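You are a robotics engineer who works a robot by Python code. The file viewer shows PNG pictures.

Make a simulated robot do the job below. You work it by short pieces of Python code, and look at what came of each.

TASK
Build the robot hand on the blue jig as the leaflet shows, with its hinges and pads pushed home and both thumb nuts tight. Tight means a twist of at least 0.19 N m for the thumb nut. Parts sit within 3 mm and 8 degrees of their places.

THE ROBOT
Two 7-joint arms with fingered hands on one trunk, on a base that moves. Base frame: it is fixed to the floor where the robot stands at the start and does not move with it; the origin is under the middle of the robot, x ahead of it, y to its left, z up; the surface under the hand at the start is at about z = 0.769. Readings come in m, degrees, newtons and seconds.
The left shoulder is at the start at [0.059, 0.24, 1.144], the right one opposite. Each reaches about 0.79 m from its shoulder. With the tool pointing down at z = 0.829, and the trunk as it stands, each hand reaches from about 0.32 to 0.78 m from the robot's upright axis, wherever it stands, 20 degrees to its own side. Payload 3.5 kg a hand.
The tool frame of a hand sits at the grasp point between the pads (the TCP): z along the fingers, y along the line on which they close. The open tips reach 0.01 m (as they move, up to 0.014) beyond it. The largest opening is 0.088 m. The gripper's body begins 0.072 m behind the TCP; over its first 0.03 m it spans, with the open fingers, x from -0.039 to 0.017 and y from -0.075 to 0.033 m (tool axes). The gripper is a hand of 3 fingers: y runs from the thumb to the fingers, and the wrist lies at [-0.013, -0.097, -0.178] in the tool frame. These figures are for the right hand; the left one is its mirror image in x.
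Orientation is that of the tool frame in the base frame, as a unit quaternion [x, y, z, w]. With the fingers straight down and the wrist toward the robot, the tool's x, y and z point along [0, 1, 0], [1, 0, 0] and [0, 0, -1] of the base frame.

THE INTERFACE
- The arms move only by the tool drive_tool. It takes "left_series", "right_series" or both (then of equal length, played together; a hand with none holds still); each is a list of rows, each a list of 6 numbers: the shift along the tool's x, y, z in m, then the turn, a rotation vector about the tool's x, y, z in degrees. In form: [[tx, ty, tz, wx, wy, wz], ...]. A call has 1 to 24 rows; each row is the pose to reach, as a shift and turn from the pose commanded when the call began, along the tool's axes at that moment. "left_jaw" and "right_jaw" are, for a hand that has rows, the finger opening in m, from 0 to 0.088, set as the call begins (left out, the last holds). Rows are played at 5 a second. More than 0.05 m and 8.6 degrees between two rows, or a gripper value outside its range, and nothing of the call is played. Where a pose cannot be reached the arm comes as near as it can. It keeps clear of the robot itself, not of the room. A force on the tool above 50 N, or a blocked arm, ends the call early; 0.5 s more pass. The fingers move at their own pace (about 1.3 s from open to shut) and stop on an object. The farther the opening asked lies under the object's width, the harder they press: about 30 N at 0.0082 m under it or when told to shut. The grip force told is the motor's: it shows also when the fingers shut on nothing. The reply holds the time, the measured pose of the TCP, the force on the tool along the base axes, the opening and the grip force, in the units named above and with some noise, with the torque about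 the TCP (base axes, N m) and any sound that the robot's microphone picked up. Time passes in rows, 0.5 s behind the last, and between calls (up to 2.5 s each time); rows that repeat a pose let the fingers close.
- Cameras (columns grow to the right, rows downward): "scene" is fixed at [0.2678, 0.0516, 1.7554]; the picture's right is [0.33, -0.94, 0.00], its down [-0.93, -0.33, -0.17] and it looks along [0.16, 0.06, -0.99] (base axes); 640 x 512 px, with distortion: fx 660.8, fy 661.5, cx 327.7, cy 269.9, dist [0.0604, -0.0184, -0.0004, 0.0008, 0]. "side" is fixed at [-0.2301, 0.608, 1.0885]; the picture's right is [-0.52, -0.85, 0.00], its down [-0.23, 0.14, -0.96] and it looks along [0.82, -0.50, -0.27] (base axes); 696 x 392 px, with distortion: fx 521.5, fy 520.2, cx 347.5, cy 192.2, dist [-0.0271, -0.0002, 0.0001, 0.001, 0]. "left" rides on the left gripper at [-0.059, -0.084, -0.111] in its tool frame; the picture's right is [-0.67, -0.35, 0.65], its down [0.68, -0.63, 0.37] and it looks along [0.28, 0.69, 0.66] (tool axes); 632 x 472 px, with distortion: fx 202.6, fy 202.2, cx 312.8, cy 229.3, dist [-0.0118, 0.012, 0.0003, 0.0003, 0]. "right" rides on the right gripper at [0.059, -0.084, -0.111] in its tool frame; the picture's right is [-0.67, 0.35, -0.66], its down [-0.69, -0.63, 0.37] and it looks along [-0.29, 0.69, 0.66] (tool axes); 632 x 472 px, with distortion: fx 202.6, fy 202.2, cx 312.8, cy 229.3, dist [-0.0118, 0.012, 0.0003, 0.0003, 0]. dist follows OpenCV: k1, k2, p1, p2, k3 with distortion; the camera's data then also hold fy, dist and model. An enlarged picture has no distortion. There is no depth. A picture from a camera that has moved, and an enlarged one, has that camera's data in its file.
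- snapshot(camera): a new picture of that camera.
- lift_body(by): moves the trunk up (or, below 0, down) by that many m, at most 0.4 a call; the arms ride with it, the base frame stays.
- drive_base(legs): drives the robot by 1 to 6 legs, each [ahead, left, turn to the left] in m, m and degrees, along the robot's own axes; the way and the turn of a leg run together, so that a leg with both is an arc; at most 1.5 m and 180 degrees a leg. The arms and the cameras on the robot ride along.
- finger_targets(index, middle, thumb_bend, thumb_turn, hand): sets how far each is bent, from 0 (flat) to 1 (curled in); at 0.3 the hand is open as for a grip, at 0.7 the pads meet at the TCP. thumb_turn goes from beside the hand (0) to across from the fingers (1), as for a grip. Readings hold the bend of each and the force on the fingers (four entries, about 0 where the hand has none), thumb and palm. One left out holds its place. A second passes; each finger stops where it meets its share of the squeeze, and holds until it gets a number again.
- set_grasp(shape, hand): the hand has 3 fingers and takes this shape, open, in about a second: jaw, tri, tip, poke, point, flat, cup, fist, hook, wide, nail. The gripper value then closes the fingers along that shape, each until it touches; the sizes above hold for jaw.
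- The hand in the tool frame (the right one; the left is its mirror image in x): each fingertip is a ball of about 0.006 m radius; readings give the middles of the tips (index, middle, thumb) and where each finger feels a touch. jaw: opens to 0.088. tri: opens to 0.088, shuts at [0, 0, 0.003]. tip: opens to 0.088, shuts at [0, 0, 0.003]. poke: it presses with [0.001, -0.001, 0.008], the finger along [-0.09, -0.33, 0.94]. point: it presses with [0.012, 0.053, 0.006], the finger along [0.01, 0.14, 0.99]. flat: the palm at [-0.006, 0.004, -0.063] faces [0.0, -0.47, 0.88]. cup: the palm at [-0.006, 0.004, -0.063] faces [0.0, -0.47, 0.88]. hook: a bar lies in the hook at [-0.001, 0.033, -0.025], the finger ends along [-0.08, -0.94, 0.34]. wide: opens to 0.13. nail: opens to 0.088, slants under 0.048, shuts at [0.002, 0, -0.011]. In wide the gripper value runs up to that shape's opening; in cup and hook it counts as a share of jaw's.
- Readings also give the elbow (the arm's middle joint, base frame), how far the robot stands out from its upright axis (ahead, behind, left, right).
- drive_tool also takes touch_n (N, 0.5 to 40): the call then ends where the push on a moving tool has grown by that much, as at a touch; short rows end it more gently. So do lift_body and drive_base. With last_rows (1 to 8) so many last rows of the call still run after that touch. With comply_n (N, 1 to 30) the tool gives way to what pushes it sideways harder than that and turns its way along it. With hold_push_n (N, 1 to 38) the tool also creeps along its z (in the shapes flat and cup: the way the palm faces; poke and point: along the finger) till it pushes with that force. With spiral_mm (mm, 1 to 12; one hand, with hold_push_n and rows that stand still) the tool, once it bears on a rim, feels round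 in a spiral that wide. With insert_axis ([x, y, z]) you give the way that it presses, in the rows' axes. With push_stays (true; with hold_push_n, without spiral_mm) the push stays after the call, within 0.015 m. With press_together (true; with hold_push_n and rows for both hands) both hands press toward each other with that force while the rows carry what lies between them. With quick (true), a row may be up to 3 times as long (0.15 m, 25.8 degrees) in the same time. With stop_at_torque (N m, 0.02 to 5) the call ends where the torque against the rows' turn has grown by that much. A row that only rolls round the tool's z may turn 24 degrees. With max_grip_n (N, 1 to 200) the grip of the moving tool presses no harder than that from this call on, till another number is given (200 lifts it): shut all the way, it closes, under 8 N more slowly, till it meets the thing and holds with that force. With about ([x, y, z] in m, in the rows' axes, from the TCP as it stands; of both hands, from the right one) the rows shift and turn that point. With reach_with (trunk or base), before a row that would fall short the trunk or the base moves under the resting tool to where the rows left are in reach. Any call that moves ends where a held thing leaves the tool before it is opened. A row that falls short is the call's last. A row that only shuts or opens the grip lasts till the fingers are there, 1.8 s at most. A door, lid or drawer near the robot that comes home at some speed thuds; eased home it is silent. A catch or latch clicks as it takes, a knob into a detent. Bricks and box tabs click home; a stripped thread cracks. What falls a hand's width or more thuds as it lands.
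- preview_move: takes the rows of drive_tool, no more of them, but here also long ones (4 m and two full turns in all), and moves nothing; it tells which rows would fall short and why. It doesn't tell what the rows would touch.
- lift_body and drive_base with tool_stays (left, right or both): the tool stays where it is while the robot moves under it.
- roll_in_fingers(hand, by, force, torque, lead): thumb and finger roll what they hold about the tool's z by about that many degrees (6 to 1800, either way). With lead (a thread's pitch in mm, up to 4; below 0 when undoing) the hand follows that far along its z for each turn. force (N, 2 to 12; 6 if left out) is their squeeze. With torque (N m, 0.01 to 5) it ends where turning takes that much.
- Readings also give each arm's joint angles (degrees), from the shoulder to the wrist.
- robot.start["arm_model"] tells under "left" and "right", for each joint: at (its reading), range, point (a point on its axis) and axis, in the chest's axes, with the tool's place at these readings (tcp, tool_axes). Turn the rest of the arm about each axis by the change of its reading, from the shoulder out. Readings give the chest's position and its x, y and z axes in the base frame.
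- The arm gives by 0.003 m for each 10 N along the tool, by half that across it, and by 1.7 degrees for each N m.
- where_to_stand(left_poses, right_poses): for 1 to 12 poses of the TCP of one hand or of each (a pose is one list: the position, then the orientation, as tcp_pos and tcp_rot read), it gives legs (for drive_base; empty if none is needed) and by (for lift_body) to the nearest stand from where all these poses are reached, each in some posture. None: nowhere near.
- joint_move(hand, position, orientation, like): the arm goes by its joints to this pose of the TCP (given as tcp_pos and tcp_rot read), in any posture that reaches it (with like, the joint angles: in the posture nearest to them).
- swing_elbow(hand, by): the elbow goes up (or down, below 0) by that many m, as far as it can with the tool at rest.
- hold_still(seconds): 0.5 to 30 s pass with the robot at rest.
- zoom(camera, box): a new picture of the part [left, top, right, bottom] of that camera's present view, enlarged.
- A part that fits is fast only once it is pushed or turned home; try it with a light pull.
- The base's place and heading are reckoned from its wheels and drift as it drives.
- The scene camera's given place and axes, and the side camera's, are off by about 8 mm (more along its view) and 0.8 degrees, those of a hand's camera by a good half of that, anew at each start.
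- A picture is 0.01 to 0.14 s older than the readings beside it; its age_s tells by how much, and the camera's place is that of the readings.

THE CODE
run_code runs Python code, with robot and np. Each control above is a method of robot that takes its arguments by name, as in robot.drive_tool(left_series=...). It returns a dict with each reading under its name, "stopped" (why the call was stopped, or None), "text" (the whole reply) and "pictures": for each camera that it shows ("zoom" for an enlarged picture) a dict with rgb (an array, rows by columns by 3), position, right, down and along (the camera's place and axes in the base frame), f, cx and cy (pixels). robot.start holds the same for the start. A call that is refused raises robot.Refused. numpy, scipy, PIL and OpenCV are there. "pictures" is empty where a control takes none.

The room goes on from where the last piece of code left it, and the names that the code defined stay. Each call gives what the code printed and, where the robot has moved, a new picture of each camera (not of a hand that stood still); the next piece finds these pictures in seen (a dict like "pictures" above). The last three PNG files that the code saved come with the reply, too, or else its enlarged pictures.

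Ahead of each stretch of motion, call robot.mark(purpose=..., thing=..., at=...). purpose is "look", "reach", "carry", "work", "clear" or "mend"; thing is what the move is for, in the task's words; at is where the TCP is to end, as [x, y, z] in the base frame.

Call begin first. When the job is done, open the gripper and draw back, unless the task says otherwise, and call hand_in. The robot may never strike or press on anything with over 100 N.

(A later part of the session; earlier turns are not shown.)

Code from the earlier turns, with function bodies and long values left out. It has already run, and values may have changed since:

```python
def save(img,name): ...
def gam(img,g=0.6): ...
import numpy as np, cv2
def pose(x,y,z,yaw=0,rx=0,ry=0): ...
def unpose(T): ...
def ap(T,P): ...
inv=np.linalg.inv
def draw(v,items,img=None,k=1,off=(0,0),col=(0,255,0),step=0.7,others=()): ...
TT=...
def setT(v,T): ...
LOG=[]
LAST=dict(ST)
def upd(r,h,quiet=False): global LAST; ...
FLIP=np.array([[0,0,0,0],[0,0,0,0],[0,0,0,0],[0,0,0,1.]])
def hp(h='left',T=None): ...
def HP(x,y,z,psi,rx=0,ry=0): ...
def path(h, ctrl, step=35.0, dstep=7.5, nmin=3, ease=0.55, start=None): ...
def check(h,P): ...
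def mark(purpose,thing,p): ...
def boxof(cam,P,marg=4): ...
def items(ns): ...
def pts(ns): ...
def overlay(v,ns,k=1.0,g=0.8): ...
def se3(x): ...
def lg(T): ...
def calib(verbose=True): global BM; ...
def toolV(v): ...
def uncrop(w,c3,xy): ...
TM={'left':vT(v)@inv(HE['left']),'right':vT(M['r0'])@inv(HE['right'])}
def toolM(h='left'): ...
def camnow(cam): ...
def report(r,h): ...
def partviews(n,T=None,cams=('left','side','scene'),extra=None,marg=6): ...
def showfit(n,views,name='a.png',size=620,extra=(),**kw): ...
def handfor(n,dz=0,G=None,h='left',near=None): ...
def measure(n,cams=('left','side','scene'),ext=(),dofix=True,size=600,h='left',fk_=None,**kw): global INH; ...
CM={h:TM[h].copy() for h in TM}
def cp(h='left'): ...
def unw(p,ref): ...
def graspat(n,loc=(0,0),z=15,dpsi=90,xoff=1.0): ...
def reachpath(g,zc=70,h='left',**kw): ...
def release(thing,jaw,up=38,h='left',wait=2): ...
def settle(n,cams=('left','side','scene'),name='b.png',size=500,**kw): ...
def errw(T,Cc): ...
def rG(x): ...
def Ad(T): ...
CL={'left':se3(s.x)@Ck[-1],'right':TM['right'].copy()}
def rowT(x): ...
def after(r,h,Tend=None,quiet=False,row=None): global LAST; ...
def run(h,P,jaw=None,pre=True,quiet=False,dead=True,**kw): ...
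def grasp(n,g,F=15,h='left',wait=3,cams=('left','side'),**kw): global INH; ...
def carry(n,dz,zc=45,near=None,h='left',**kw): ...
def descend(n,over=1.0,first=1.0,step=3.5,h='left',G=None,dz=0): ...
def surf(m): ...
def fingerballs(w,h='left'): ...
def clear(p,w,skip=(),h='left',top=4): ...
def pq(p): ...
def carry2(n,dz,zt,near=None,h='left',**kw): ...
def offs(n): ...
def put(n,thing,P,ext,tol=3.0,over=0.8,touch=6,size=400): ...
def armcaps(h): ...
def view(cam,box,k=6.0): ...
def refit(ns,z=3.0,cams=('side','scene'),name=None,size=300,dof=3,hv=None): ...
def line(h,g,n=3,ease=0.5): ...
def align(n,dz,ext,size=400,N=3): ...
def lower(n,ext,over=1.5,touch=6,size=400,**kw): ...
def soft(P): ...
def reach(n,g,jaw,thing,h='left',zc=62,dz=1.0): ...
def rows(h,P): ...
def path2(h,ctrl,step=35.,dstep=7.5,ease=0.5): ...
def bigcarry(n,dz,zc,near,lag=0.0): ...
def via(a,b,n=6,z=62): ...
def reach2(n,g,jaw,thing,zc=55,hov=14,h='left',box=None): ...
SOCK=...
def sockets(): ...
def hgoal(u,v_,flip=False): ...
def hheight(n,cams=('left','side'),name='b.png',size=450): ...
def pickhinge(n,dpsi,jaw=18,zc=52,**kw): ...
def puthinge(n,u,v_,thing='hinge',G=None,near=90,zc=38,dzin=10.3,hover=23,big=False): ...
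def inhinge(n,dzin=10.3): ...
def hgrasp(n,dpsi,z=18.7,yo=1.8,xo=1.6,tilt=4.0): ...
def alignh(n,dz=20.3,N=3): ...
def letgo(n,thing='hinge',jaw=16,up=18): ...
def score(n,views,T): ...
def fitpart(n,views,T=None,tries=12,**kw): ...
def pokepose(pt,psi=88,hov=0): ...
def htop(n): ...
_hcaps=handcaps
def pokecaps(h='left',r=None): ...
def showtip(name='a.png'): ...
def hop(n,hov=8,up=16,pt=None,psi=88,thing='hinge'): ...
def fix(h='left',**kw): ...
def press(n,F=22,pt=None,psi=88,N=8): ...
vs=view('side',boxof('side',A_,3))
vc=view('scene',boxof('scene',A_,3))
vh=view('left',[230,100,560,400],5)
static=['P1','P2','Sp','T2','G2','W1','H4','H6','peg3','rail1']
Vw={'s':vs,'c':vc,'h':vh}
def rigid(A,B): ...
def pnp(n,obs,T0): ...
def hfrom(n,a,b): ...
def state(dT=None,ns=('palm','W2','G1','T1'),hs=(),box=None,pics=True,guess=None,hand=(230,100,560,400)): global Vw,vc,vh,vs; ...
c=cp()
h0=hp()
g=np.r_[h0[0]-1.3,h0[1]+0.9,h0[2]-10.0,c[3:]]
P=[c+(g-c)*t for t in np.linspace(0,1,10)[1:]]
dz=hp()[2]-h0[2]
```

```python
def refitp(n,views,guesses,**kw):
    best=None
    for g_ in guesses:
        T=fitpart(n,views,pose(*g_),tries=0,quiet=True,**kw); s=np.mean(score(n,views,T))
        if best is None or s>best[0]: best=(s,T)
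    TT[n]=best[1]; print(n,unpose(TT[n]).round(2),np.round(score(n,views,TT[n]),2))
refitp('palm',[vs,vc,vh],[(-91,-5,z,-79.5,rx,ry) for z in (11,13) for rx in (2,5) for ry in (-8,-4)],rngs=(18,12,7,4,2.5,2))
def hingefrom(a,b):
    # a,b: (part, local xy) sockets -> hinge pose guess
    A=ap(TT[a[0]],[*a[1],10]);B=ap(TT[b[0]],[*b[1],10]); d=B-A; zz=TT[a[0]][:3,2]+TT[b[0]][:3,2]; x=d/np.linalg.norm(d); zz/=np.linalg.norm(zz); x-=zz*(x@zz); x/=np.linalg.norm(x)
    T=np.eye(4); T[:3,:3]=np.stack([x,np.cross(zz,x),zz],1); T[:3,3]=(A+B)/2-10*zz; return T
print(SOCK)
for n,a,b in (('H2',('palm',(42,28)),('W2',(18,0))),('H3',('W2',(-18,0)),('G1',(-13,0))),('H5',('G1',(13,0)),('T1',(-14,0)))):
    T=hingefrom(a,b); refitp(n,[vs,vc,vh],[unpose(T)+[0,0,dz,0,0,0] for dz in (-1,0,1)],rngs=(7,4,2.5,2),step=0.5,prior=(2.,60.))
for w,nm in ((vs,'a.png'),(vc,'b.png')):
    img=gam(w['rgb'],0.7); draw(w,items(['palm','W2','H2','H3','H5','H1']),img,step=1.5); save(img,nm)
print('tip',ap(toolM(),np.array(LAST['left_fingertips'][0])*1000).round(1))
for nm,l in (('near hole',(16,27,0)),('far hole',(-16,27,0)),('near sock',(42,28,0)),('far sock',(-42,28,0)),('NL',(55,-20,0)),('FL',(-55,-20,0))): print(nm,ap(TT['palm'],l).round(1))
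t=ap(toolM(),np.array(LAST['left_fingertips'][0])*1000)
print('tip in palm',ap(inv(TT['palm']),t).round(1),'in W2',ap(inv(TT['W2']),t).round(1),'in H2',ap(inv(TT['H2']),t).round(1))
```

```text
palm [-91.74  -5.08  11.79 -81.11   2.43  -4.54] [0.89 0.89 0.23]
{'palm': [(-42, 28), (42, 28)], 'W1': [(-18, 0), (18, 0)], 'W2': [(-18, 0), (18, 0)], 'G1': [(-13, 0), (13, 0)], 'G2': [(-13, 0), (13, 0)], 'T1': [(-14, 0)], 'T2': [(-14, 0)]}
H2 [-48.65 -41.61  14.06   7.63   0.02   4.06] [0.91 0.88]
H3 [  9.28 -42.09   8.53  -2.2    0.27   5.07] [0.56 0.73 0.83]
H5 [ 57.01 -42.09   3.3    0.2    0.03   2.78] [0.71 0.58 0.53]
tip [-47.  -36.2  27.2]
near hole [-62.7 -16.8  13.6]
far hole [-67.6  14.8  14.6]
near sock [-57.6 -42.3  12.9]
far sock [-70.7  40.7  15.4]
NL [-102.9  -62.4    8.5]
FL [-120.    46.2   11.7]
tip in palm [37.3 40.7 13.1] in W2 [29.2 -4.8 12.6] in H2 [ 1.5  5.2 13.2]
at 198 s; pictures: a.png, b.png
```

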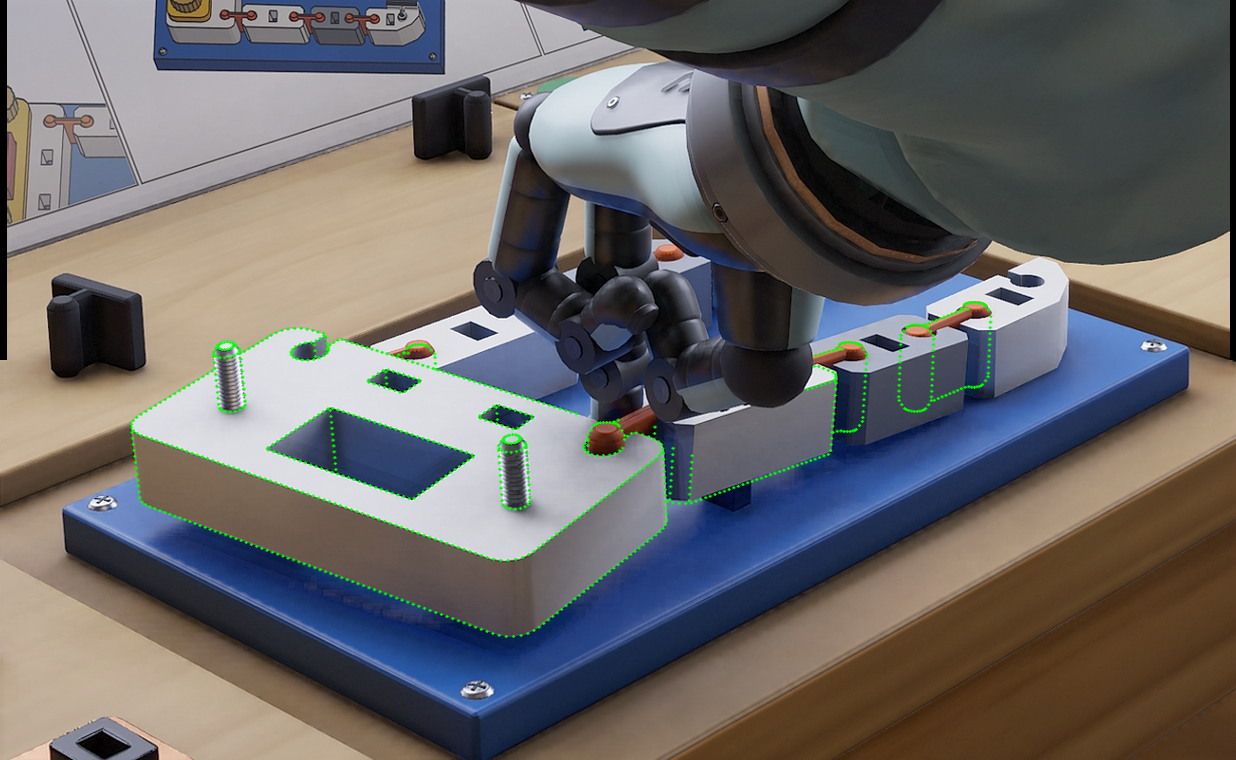

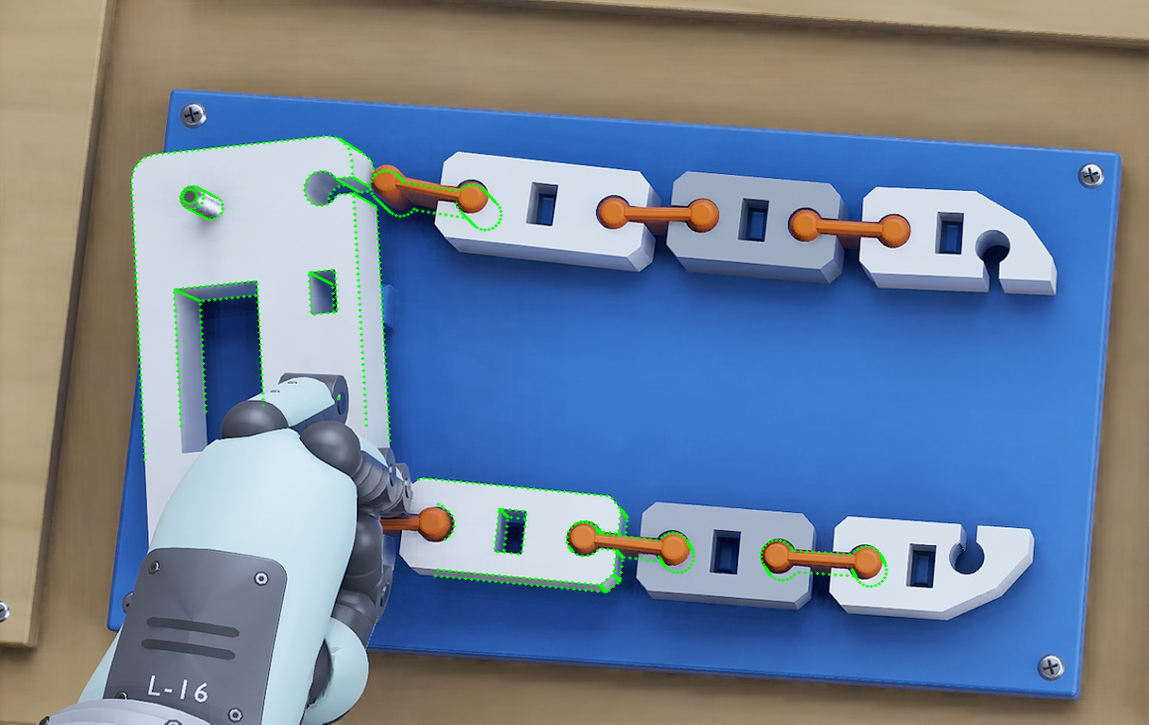

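```python
c=cp(); print(c.round(2), hp().round(2))
D=[(0,0.6,-1.0),(0,1.5,-2.2),(0,2.8,-3.3),(0.1,4.4,-4.1),(0.4,6.3,-4.5),(0.9,8.5,-4.6),(1.8,11,-4.4),(3.2,13.5,-3.8),(4.5,15,-3)]
P=[c+np.r_[d,0,0,0] for d in D]
mark('mend','free the fingertip from the palm and white link',P[-1])
r=run('left',P,touch_n=14)
def st2(ns=('palm','W2','G1','T1'),gs={},hs=(),hand=(230,100,560,400),show_=()):
    global vs,vc,vh,Vw
    v=fix(ns=static); A_=[[-125,-72,0],[125,72,0],[-125,72,60],[125,-72,60],[-125,-72,60],[125,72,60],[125,-72,0],[-125,72,0]]
    vs=view('side',boxof('side',A_,3)); vc=view('scene',boxof('scene',A_,3)); vh=view('left',list(hand),5); Vw={'s':vs,'c':vc,'h':vh}
    for n in ns: refitp(n,[vs,vc,vh],[unpose(TT[n])]+list(gs.get(n,[])),rngs=(18,12,7,4,2.5,2))
    for n,a,b in hs:
        T=hingefrom(a,b); refitp(n,[vs,vc,vh],[unpose(T)+[0,0,dz,0,0,0] for dz in (-4,-2,0,1)],rngs=(7,4,2.5,2),step=0.5,prior=(2.,60.))
    for w,nm in ((vs,'a.png'),(vc,'b.png')):
        img=gam(w['rgb'],0.7); draw(w,items(list(ns)+[x[0] for x in hs]+list(show_)),img,step=1.5); save(img,nm)
    save(gam(vh['rgb'],0.7)[::2,::2],'c.png')
HS=(('H2',('palm',(42,28)),('W2',(18,0))),('H3',('W2',(-18,0)),('G1',(-13,0))),('H5',('G1',(13,0)),('T1',(-14,0))))
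st2(gs={'palm':[(-91,-4,z,-82,rx,ry) for z in (8,10) for rx in (2,6) for ry in (-10,-5)],'W2':[(-20,-42,z,180,0,(z-3)*0.55) for z in (3,6,9)],'G1':[(33,-42,3,0,0,0),(33,-42,4.5,0,0,3)],'T1':[(82,-42,3,0,0,0)]},hs=HS)
```

```text
[-48.91 -37.    29.16  88.28  19.33  -4.31] [-48.95 -36.95  29.66  88.27  19.35  -4.32]
t 200.2 stopped: None | hand [-44.41 -22.    26.16  88.28  19.33  -4.31] read [-43.9 -25.2  26.4  88.3  19.1  -4.5] w 0.0001 grip 0.1 F [-1.2, -0.1, 0.4] Tq [-0.04, 0.0, -0.04]
  tips [[-0.0016, -0.0002, 0.0015], [0.0081, -0.0027, -0.0388], [-0.0048, -0.0032, -0.0338]] ff [0.1, 0.0, 0.1, 0.0, 1.1, 0.1] q [15.2, 75.4, -68.1, 132.6, -4.0, -83.1, 137.6] elbow [0.0937, 0.5225, 1.081]
  TEXT: ["left joints allow a turn about the tool's z of: [290.0, -110.0]", 'stops so far: 1, the hardest at 58 N', 'left_touch: [-, -, [-0.0032, -0.0154, -0.0154]]']
locate 1614 med 0.27 shift [ 1.11 -0.1  -1.26] rot [-0.02 -0.14  0.02]
  hand [-42.85 -22.56  25.28  88.28  19.24  -4.31]  err [ 1.56 -0.56 -0.88 -0.   -0.08 -0.  ] chain err [ 1.69 -0.54 -0.1  -0.05 -0.03 -0.03]
palm [-91.34  -4.14   7.53 -80.62   1.53 -11.84] [0.85 0.86 0.67]
W2 [-18.75 -38.95  -1.69 179.99   1.44  -1.72] [0.16 0.29 0.29]
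G1 [ 33.06 -41.85   2.95  -2.91  -0.19   0.05] [0.8  0.82 0.56]
T1 [ 82.26 -41.99   2.73   0.02  -0.1    0.08] [0.56 0.83 0.71]
H2 [-47.22 -39.94   7.66   5.16   4.87  -5.71] [1.   0.03]
H3 [ 10.1  -40.82   3.98  -4.8   -1.08  -1.99] [0.11 0.48 0.1 ]
H5 [ 57.53 -42.38   2.78   1.24  -0.13   0.23] [0.59 0.73 0.77]
at 200 s; pictures: scene, left, side, a.png, b.png, c.png
```

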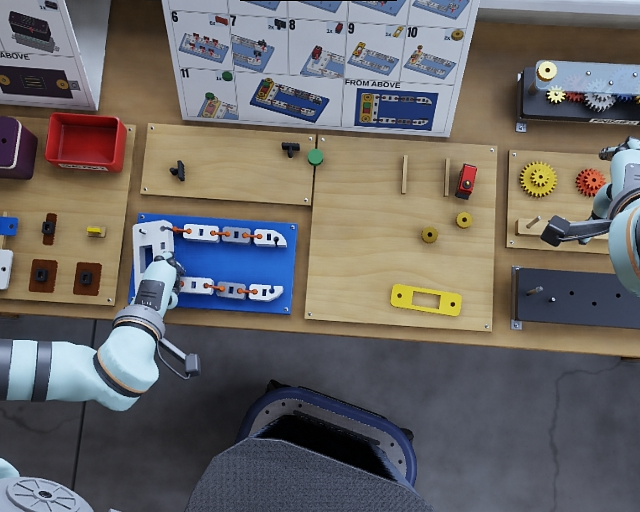

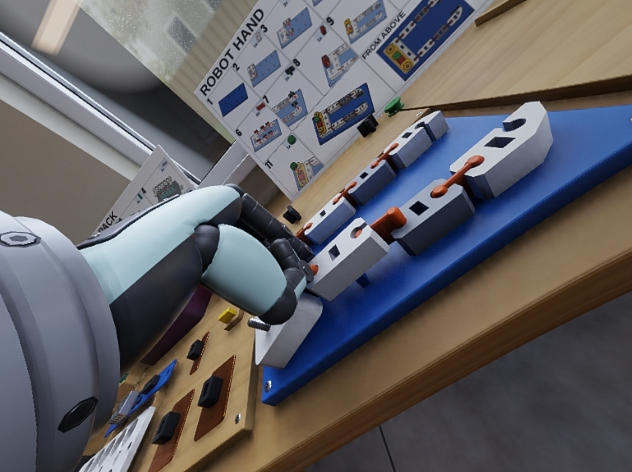

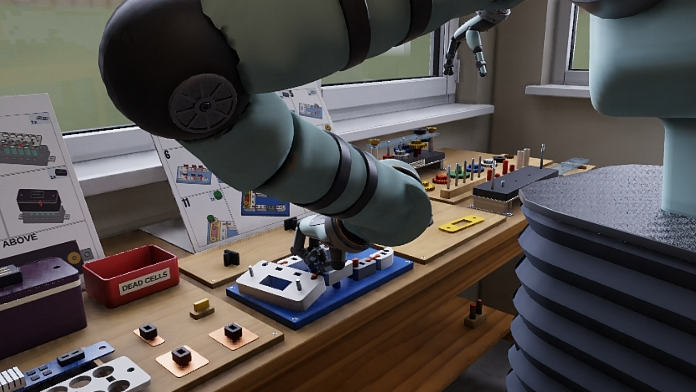

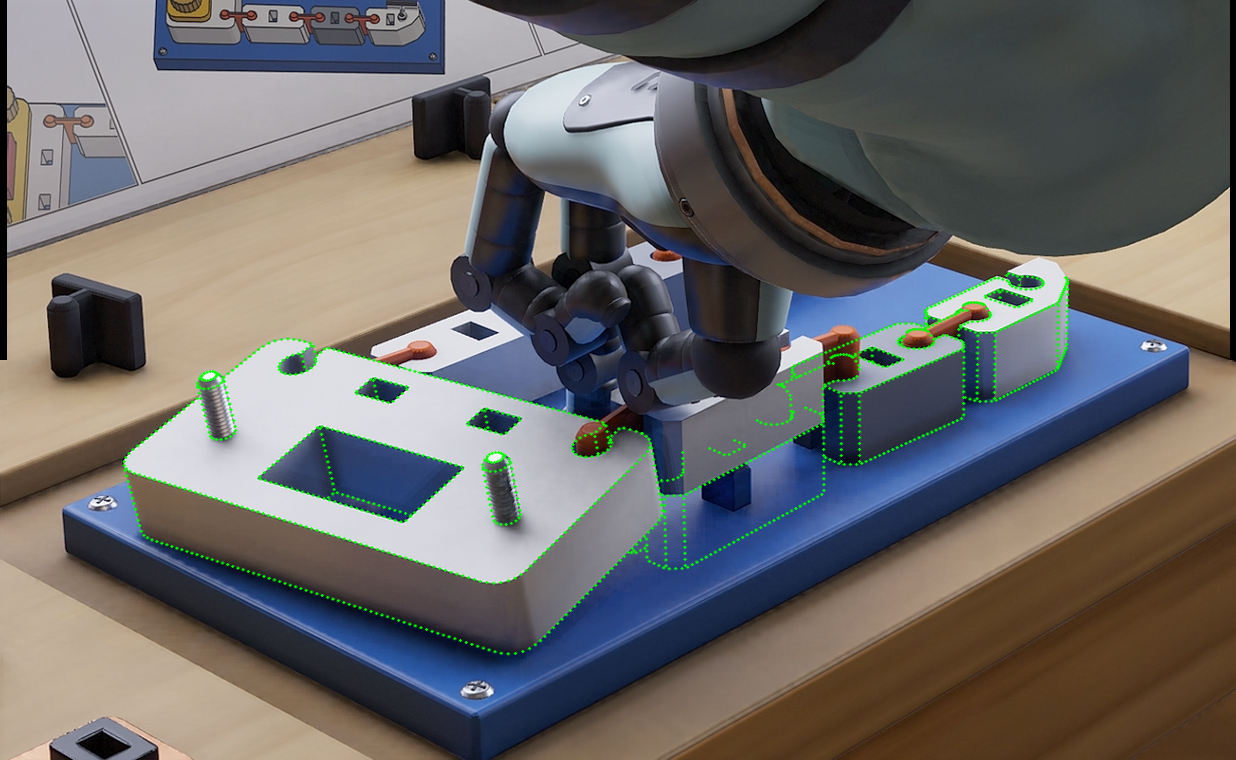

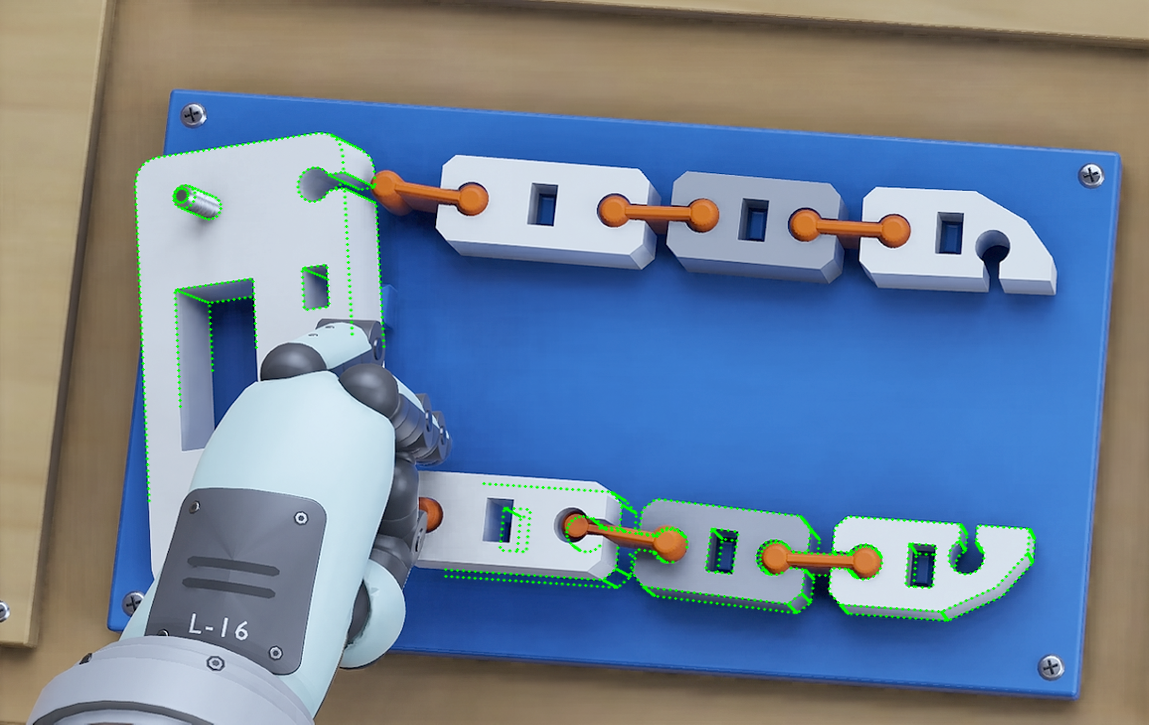

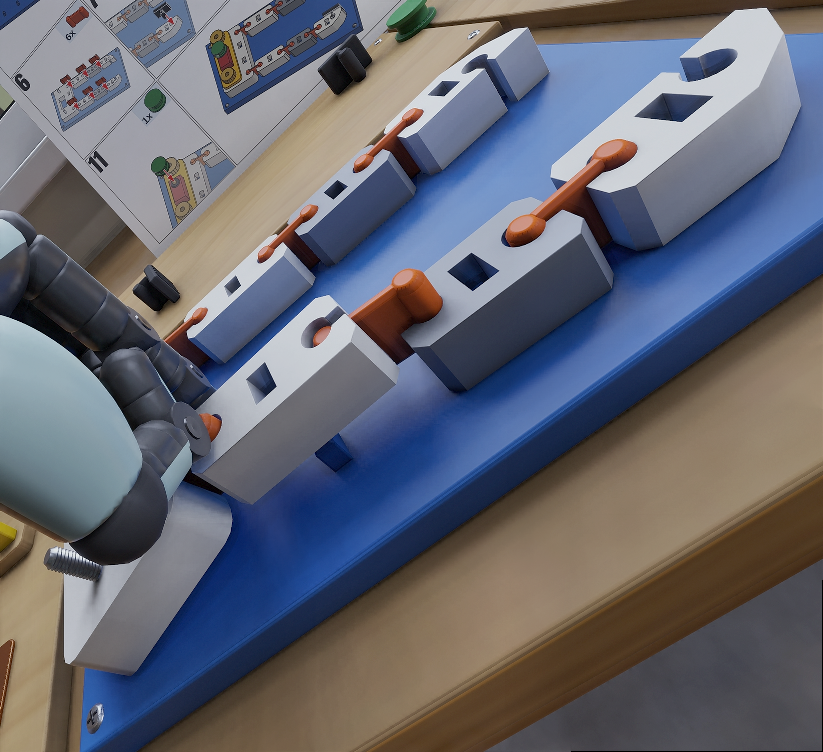

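```python
refitp('W2',[vs,vc,vh],[(-21,-40,z,180+y,rx,ry) for z in (13,16) for y in (0,2) for rx in (0,) for ry in (-6,-2)],rngs=(18,12,7,4,2.5,2))
for n,a,b in HS[:2]:
    T=hingefrom(a,b); refitp(n,[vs,vc,vh],[unpose(T)+[0,0,dz,0,0,ry] for dz in (-2,0,2) for ry in (-4,0,4)],rngs=(7,4,2.5,2),step=0.5,prior=(2.,60.))
for w,nm in ((vs,'a.png'),(vc,'b.png')):
    img=gam(w['rgb'],0.7); draw(w,items(['palm','W2','H2','H3','H1','G1']),img,step=1.5); save(img,nm)
for nm,l in (('near hole',(16,27,0)),('far hole',(-16,27,0)),('near sock',(42,28,0)),('far sock',(-42,28,0)),('NL',(55,-20,0)),('FL',(-55,-20,0))): print(nm,ap(TT['palm'],l).round(1))
print('H1',unpose(TT['H1']).round(1))
```

```text
W2 [-19.29 -39.37  16.02 179.91   0.92  -1.75] [0.48 0.86 0.77]
H2 [-47.33 -40.28  16.52   4.92   0.85  -7.51] [0.83 0.88]
H3 [  9.22 -40.18  11.85  -5.64   0.56   1.71] [0.63 0.86 0.89]
near hole [-62.7 -15.6  13.2]
far hole [-67.9  16.   13. ]
near sock [-57.5 -41.1  13.6]
far sock [-71.1  41.8  13. ]
NL [-101.7  -61.6    3.8]
FL [-119.6   46.9    3. ]
H1 [-48.6  43.3   1.7  -5.6  -0.3  -0.7]
at 200 s; pictures: a.png, b.png
```

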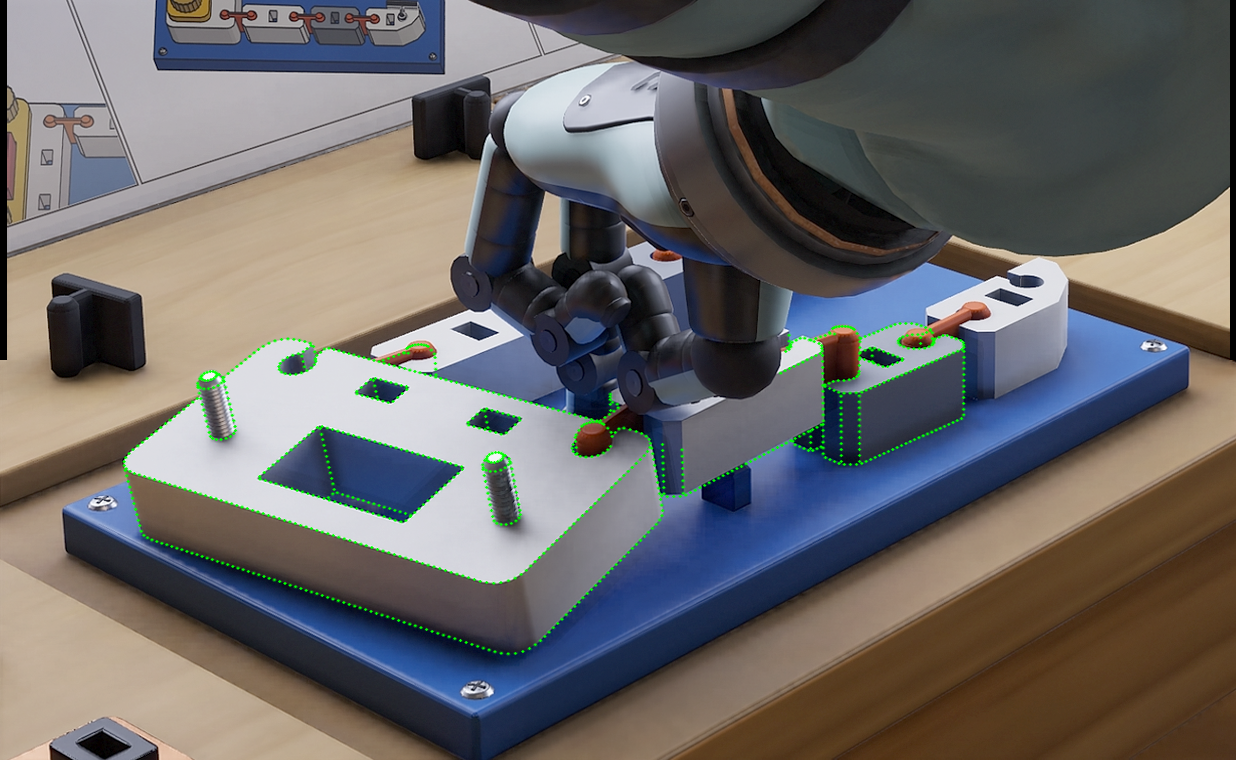

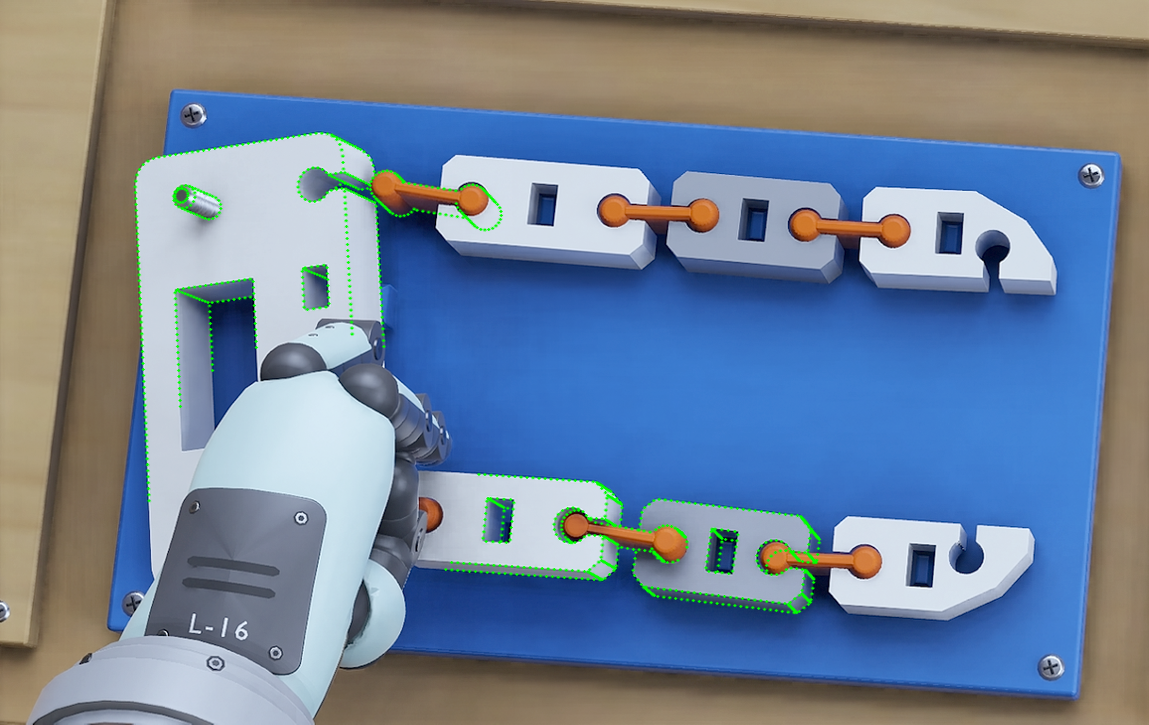

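```python
for L in LOG:
    d=L[4]
    if d['left_shape']=='jaw' and d['left_width']>0.045: print(L[1],hp(T=L[3]).round(1),d['left_width'],d['left_grip_force'],d['left_fingertips'])
def palmgrasp(T,z=14.5,xo=-1.5): return hp(T=T@pose(xo,8,z,90)@FLIP)
g=palmgrasp(TT['palm']); print(g.round(1), HP(*g)[:3,:3].round(2))
print(clear(g,70))
c=cp(); n_=TT['palm'][:3,2]; gh=g.copy(); gh[:3]+=n_*42
P1_=path('left',[np.r_[c[0]+2,c[1]+2,c[2]+25,c[3:]],np.r_[c[0]-4,c[1]+5,70,c[3]-12,c[4]*0.8,c[5]],np.r_[gh[0]+6,gh[1],70,gh[3]+8,gh[4:]],gh],start=c)
print(len(P1_),check('left',P1_+[g])); print(np.round(P1_,1))
print(robot.preview_move(left_series=rows('left',P1_+[g,palmgrasp(pose(-88,0,22,-90)),palmgrasp(pose(-88,0,3,-90))]))['text'])
```

```text
3.8 [353.9   4.  935.3 156.7  29.8 -38.6] 0.0718 0.2 [[-0.0041, 0.0426, 0.0021], [0.0088, 0.0422, 0.003], [0.0003, -0.0434, 0.0035]]
5.9 [185.1  -8.3  17.5  89.5   0.    0. ] 0.0667 0.0 [[-0.0052, 0.0379, 0.0042], [0.0093, 0.038, 0.0032], [0.0002, -0.04, 0.0033]]
6.8 [184.5  -8.6  16.7  89.5   0.    0. ] 0.055 2.9 [[-0.0044, 0.032, 0.0036], [0.0091, 0.0313, 0.0031], [0.0007, -0.0341, 0.0027]]
11.4 [-79.8  12.6  34.8  -0.7  -0.3  -0.2] 0.0483 20.1 [[-0.005, 0.0291, 0.0028], [0.0094, 0.0304, 0.0037], [0.0003, -0.0328, 0.0031]]
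12.4 [-79.3  12.7  32.6  -1.2  -5.4  -0.4] 0.0483 19.6 [[-0.005, 0.0291, 0.0028], [0.0094, 0.0304, 0.0037], [0.0003, -0.0328, 0.0031]]
13.7 [-78.8  12.7  18.7  -1.2  -5.5  -0.5] 0.0483 20.1 [[-0.004, 0.0283, 0.003], [0.0094, 0.0304, 0.0037], [0.0003, -0.0328, 0.0031]]
16.2 [-79.   12.9  57.8  -1.4  -5.6  -0.6] 0.0665 0.0 [[-0.0053, 0.0392, 0.0031], [0.0104, 0.0383, 0.0048], [-0.0001, -0.0395, 0.0031]]
[-86.8  -1.8  23.4   9.4   1.5 -11.8] [[-0.16  0.97  0.21]
 [ 0.99  0.16  0.03]
 [-0.01  0.21 -0.98]]
[(6.7, 'palm'), (12.2, 'peg0'), (13.6, 'W1'), (17.2, 'peg1')]
15 every row is in reach
[[-42.6 -21.2  40.   87.7  19.1  -4.3]
 [-43.4 -19.4  56.4  84.2  18.   -4.3]
 [-46.  -18.2  63.5  79.3  16.5  -4.4]
 [-49.6 -16.8  66.5  73.7  15.   -4.9]
 [-53.8 -15.2  68.3  67.5  13.4  -5.6]
 [-58.4 -13.6  69.3  60.9  11.8  -6.3]
 [-63.3 -11.9  69.8  54.   10.2  -7.2]
 [-68.2 -10.2  70.   47.1   8.5  -8. ]
 [-73.1  -8.5  69.9  40.3   6.9  -8.9]
 [-77.8  -7.   69.7  33.6   5.5  -9.7]
 [-82.3  -5.6  69.2  27.4   4.2 -10.4]
 [-86.5  -4.5  68.4  21.7   3.1 -11. ]
 [-90.1  -3.6  67.4  16.6   2.2 -11.5]
 [-93.1  -3.1  66.1  12.5   1.7 -11.7]
 [-95.5  -2.9  64.5   9.4   1.5 -11.8]]
every row is in reach
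left fingertips at the last pose, as now bent (base frame): [[0.349, 0.351, 0.785], [0.357, 0.357, 0.826], [0.345, 0.353, 0.821]]
at 200 s; pictures: scene, side
```

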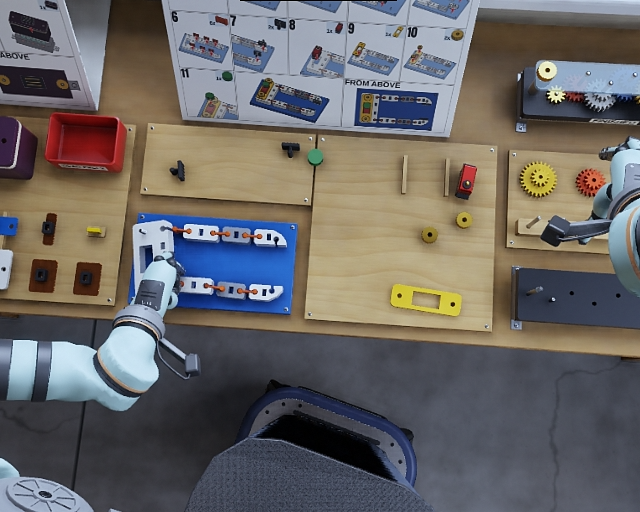

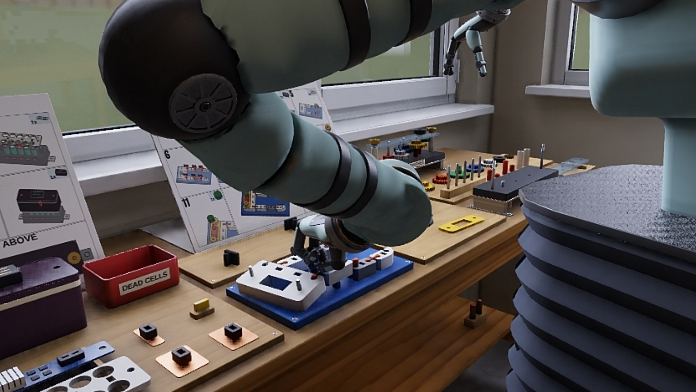

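```python
g=palmgrasp(TT['palm'],xo=1.0); gh=g.copy(); gh[:3]+=n_*42
c=cp()
P1_=path('left',[np.r_[c[0]+1,c[1]+1,c[2]+25,c[3:]],np.r_[c[0]-4,c[1]+5,70,c[3]-12,c[4]*0.8,c[5]],np.r_[gh[0]+6,gh[1],70,gh[3]+8,gh[4:]],gh],start=c)
P1_=[c+(P1_[0]-c)*0.35]+P1_
mark('mend','palm',g)
r=run('left',P1_); fix(ns=static)
r=robot.set_grasp(shape='jaw',hand='left'); after(r,'left',TM['left'].copy(),row=[0]*6); handcaps=_hcaps
st2(ns=('palm','W2','G1'),hs=HS[:2],hand=(250,60,632,440),show_=['H1'])
```

```text
t 203.8 stopped: None | hand [-95.05  -5.34  64.47   9.38   1.53 -11.84] read [-95.5  -7.1  64.7   9.2   1.4 -12.2] w 0.0001 grip 0.0 F [0.1, 0.8, -0.1] Tq [0.02, 0.0, 0.02]
  tips [[-0.0016, -0.0002, 0.0015], [0.0081, -0.0027, -0.0388], [-0.0051, -0.0034, -0.0349]] ff [0.0, 0.0, 0.0, 0.0, 0.0, 0.0] q [-5.5, 80.8, -18.5, 104.2, -63.3, 49.3, 82.8] elbow [0.047, 0.5331, 1.124]
  TEXT: ["left joints allow a turn about the tool's z of: [210.0, -30.0]", 'stops so far: 1, the hardest at 58 N']
locate 837 med 0.19 shift [-1.52  1.33 -0.66] rot [-0.03 -0.01 -0.16]
  hand [-95.98  -3.63  63.89   9.35   1.29 -12.26]  err [-0.94  1.71 -0.58 -0.02 -0.24 -0.42] chain err [-0.94  1.71 -0.58 -0.23 -0.42 -0.05]
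t 204.7 stopped: None | hand [-95.98  -3.63  63.89   9.35   1.29 -12.26] read [-94.9  -6.9  65.1   9.4   1.3 -12. ] w 0.0792 grip 0.0 F [0.4, 0.1, 0.6] Tq [0.02, -0.01, -0.04]
  tips [[-0.0047, 0.0462, 0.0035], [0.0089, 0.0442, 0.002], [0.0005, -0.0475, 0.0019]] ff [0.1, 0.0, 0.0, 0.0, 0.0, 0.0] q [-5.4, 80.9, -18.6, 104.3, -63.4, 49.1, 83.2] elbow [0.0419, 0.5395, 1.1199]
  TEXT: ['stops so far: 1, the hardest at 58 N']
locate 949 med 0.24 shift [-1.75 -0.15 -0.07] rot [ 0.01 -0.06  0.1 ]
  hand [-95.96  -4.48  64.22   9.29   1.42 -12.15]  err [ 0.02 -0.85  0.34 -0.07  0.13  0.11] chain err [-0.7   0.49 -0.05 -0.04 -0.22 -0.09]
palm [-91.33  -3.68   7.36 -80.92   1.99 -12.44] [0.82 0.89 0.34]
W2 [-19.32 -39.28  16.54 179.83   1.29  -2.45] [0.9  0.91 0.72]
G1 [ 32.98 -41.88   3.03  -3.32  -0.1    0.14] [0.85 0.86 0.78]
H2 [-48.03 -39.84  16.     4.8    1.66  -7.31] [0.54 0.73 0.87]
H3 [  9.1  -39.86  12.07  -5.71   1.46   1.93] [0.53 0.86 0.87]
at 205 s; pictures: scene, left, side, a.png, b.png, c.png
```

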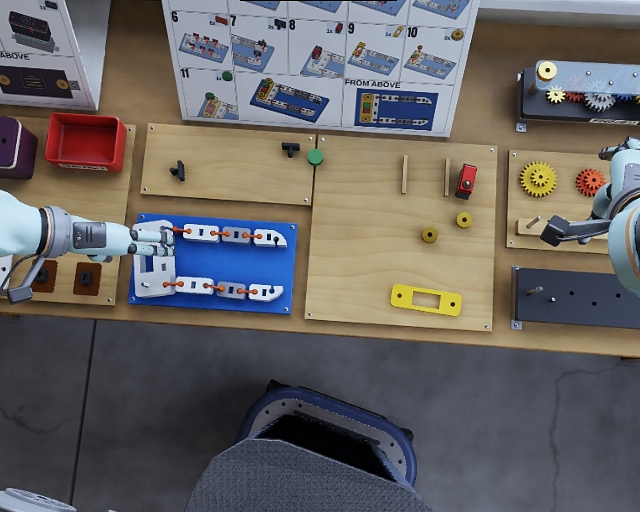

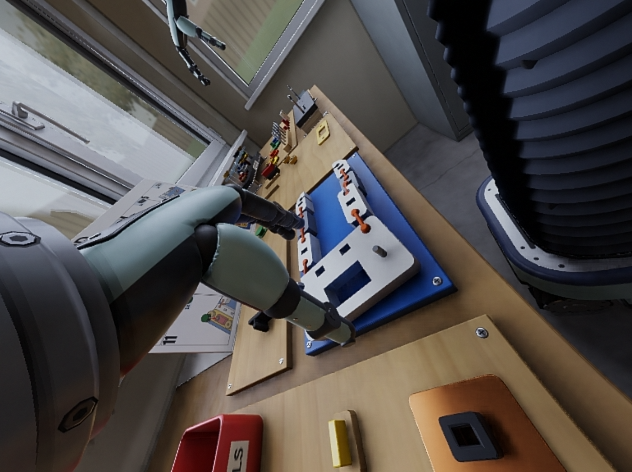

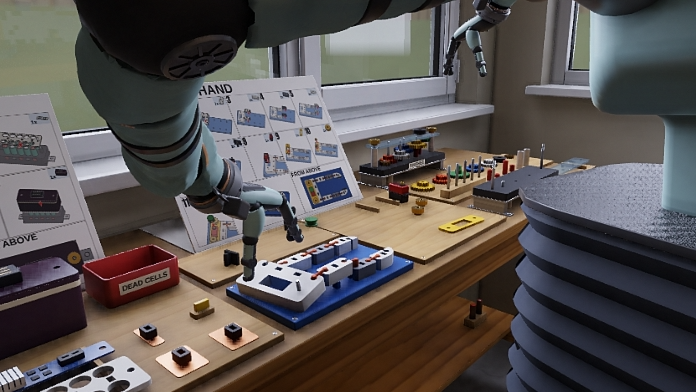

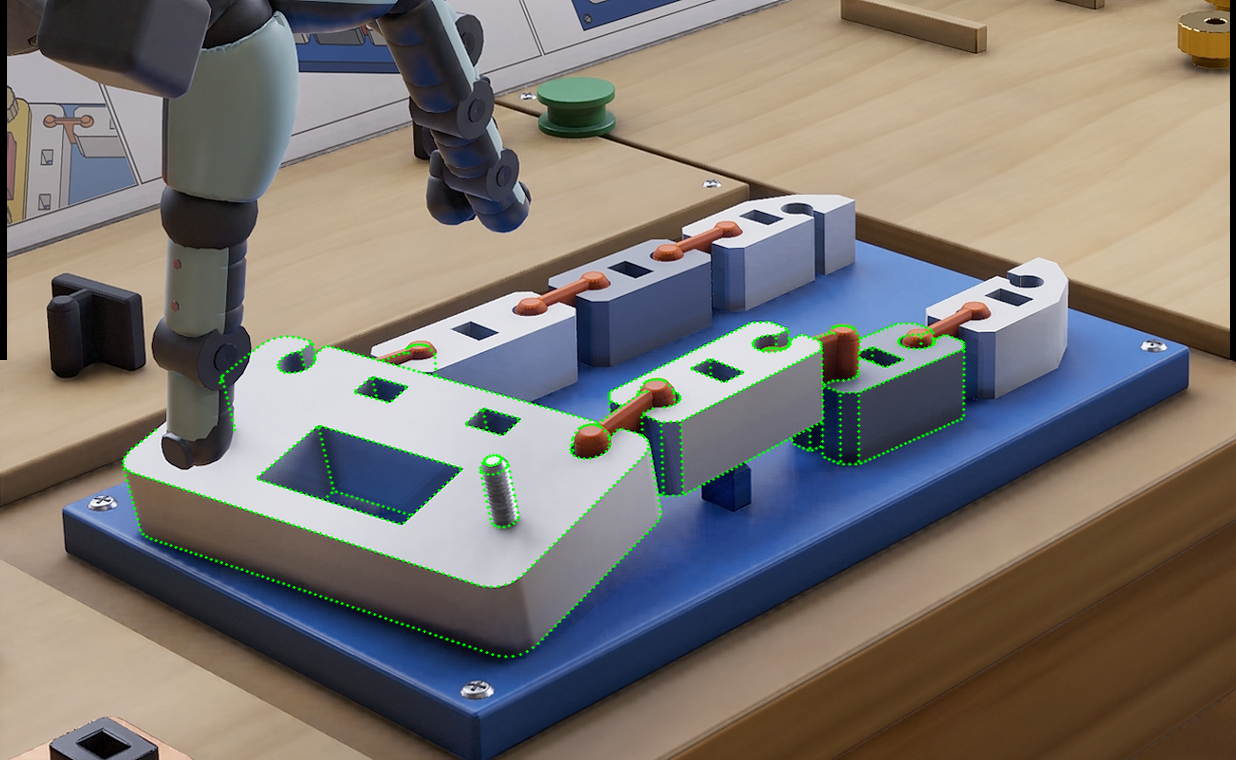

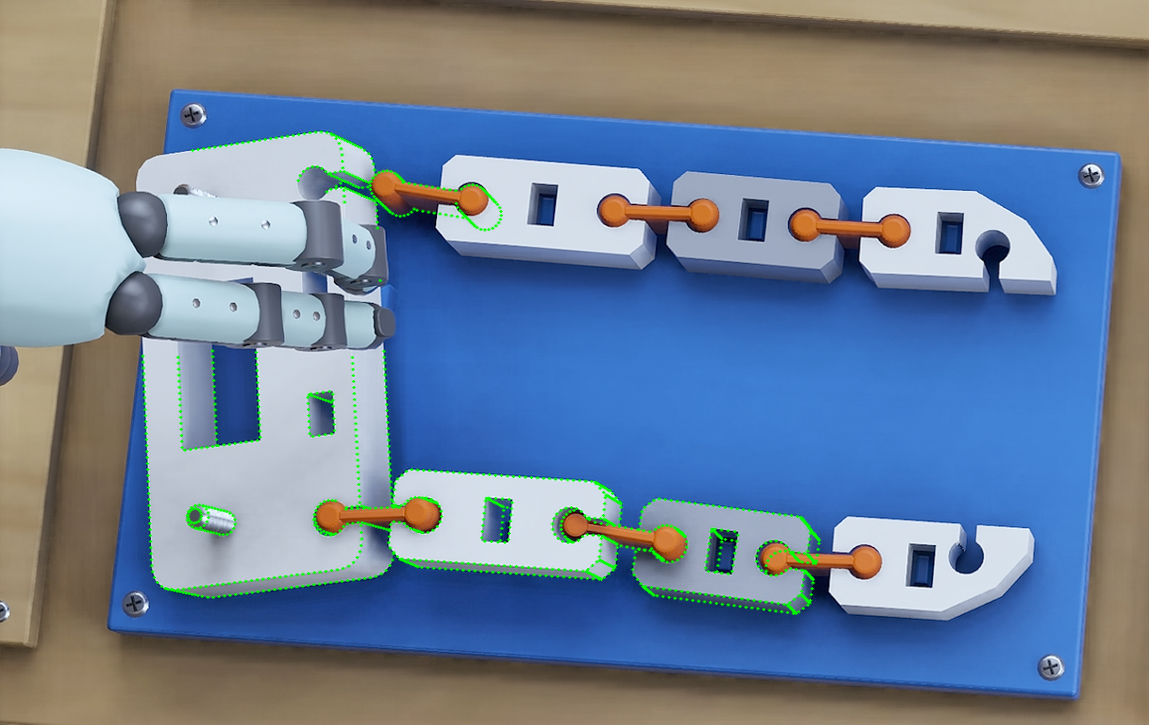

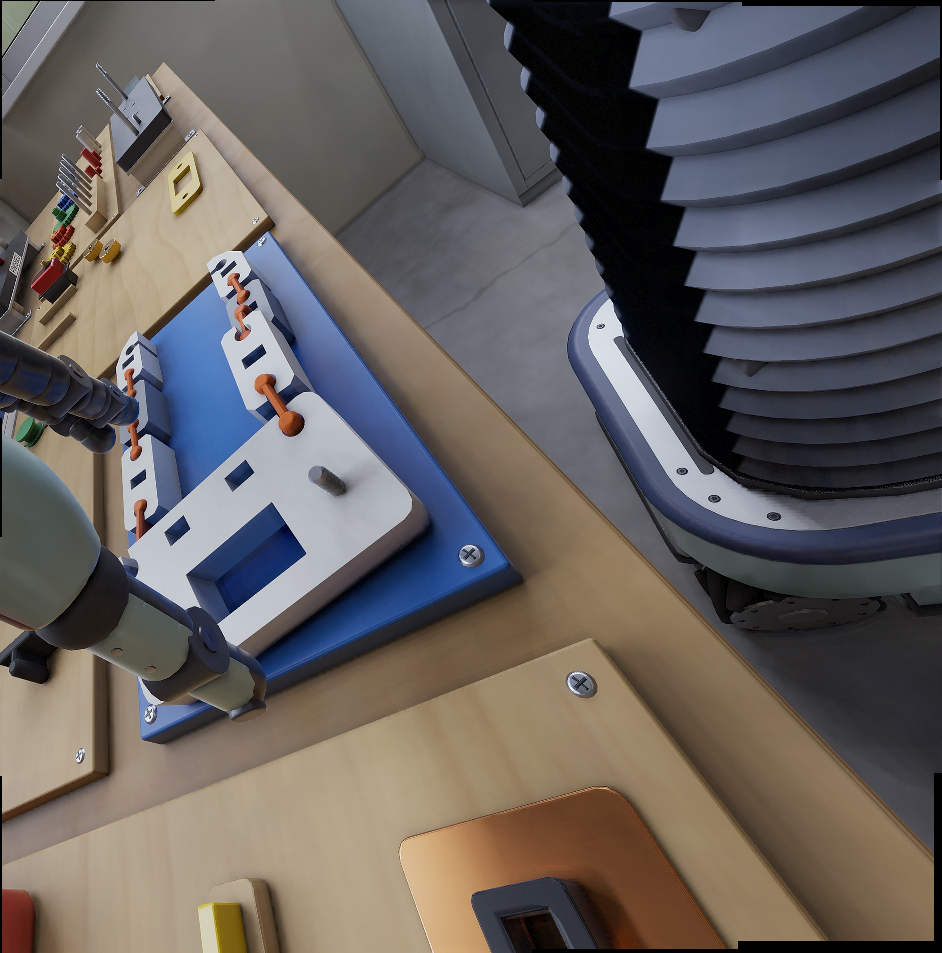

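```python
static=['P1','P2','Sp','T2','G2','W1','H4','H6','peg3','rail1','T1','G1']
g=palmgrasp(TT['palm'],xo=1.0,z=14.3); n_=TT['palm'][:3,2]; c=cp(); print(c.round(1),g.round(1),clear(g,69))
P=[g+np.r_[n_*d,0,0,0] for d in (36,26,15,6,1.5,0)]
mark('mend','palm',g)
r=run('left',P,jaw=69); v=fix(ns=static+['palm','W2'])
tp=ap(toolM(),np.array(LAST['left_fingertips'])*1000); print(tp.round(1)); print(ap(inv(TT['palm']),tp).round(1))
w=view('side',boxof('side',pts(['palm','W2']),10)); save(gam(w['rgb'],0.7),'a.png')
```

```text
[-96.   -4.2  64.1   9.3   1.4 -12.2] [-86.5  -3.9  23.1   9.1   2.  -12.4] [(6.2, 'palm'), (12.2, 'peg0'), (15.9, 'W1'), (16.0, 'peg1')]
t 206.6 stopped: None | hand [-86.54  -3.93  23.06   9.08   1.99 -12.44] read [-84.2  -7.4  23.3   9.2   2.2 -12.1] w 0.0703 grip 0.0 F [0.6, -0.7, 0.2] Tq [-0.02, -0.01, 0.01]
  tips [[-0.0049, 0.0401, 0.0038], [0.0092, 0.0409, 0.0024], [-0.0004, -0.0412, 0.0027]] ff [0.0, 0.0, 0.0, 0.0, 0.1, 0.0] q [-2.4, 74.5, -23.0, 100.6, -67.9, 47.9, 82.0] elbow [0.0472, 0.5284, 1.0859]
  TEXT: ["left joints allow a turn about the tool's z of: [210.0, -30.0]", 'stops so far: 1, the hardest at 58 N']
locate 1800 med 0.16 shift [-0.8   0.15 -0.08] rot [-0.04  0.01 -0.02]
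  hand [-85.7   -4.59  22.54   9.23   2.19 -12.14]  err [ 0.84 -0.66 -0.52  0.14  0.2   0.3 ] chain err [ 0.26 -0.01 -0.64  0.1   0.08  0.11]
[[ -45.4   -3.    27.4]
 [ -47.2   11.    29. ]
 [-124.8  -11.3   11.1]]
[[  6.6  48.7   9.6]
 [ -7.5  49.5  11.1]
 [  2.3 -32.6  11.1]]
at 207 s; pictures: scene, left, side, a.png
```

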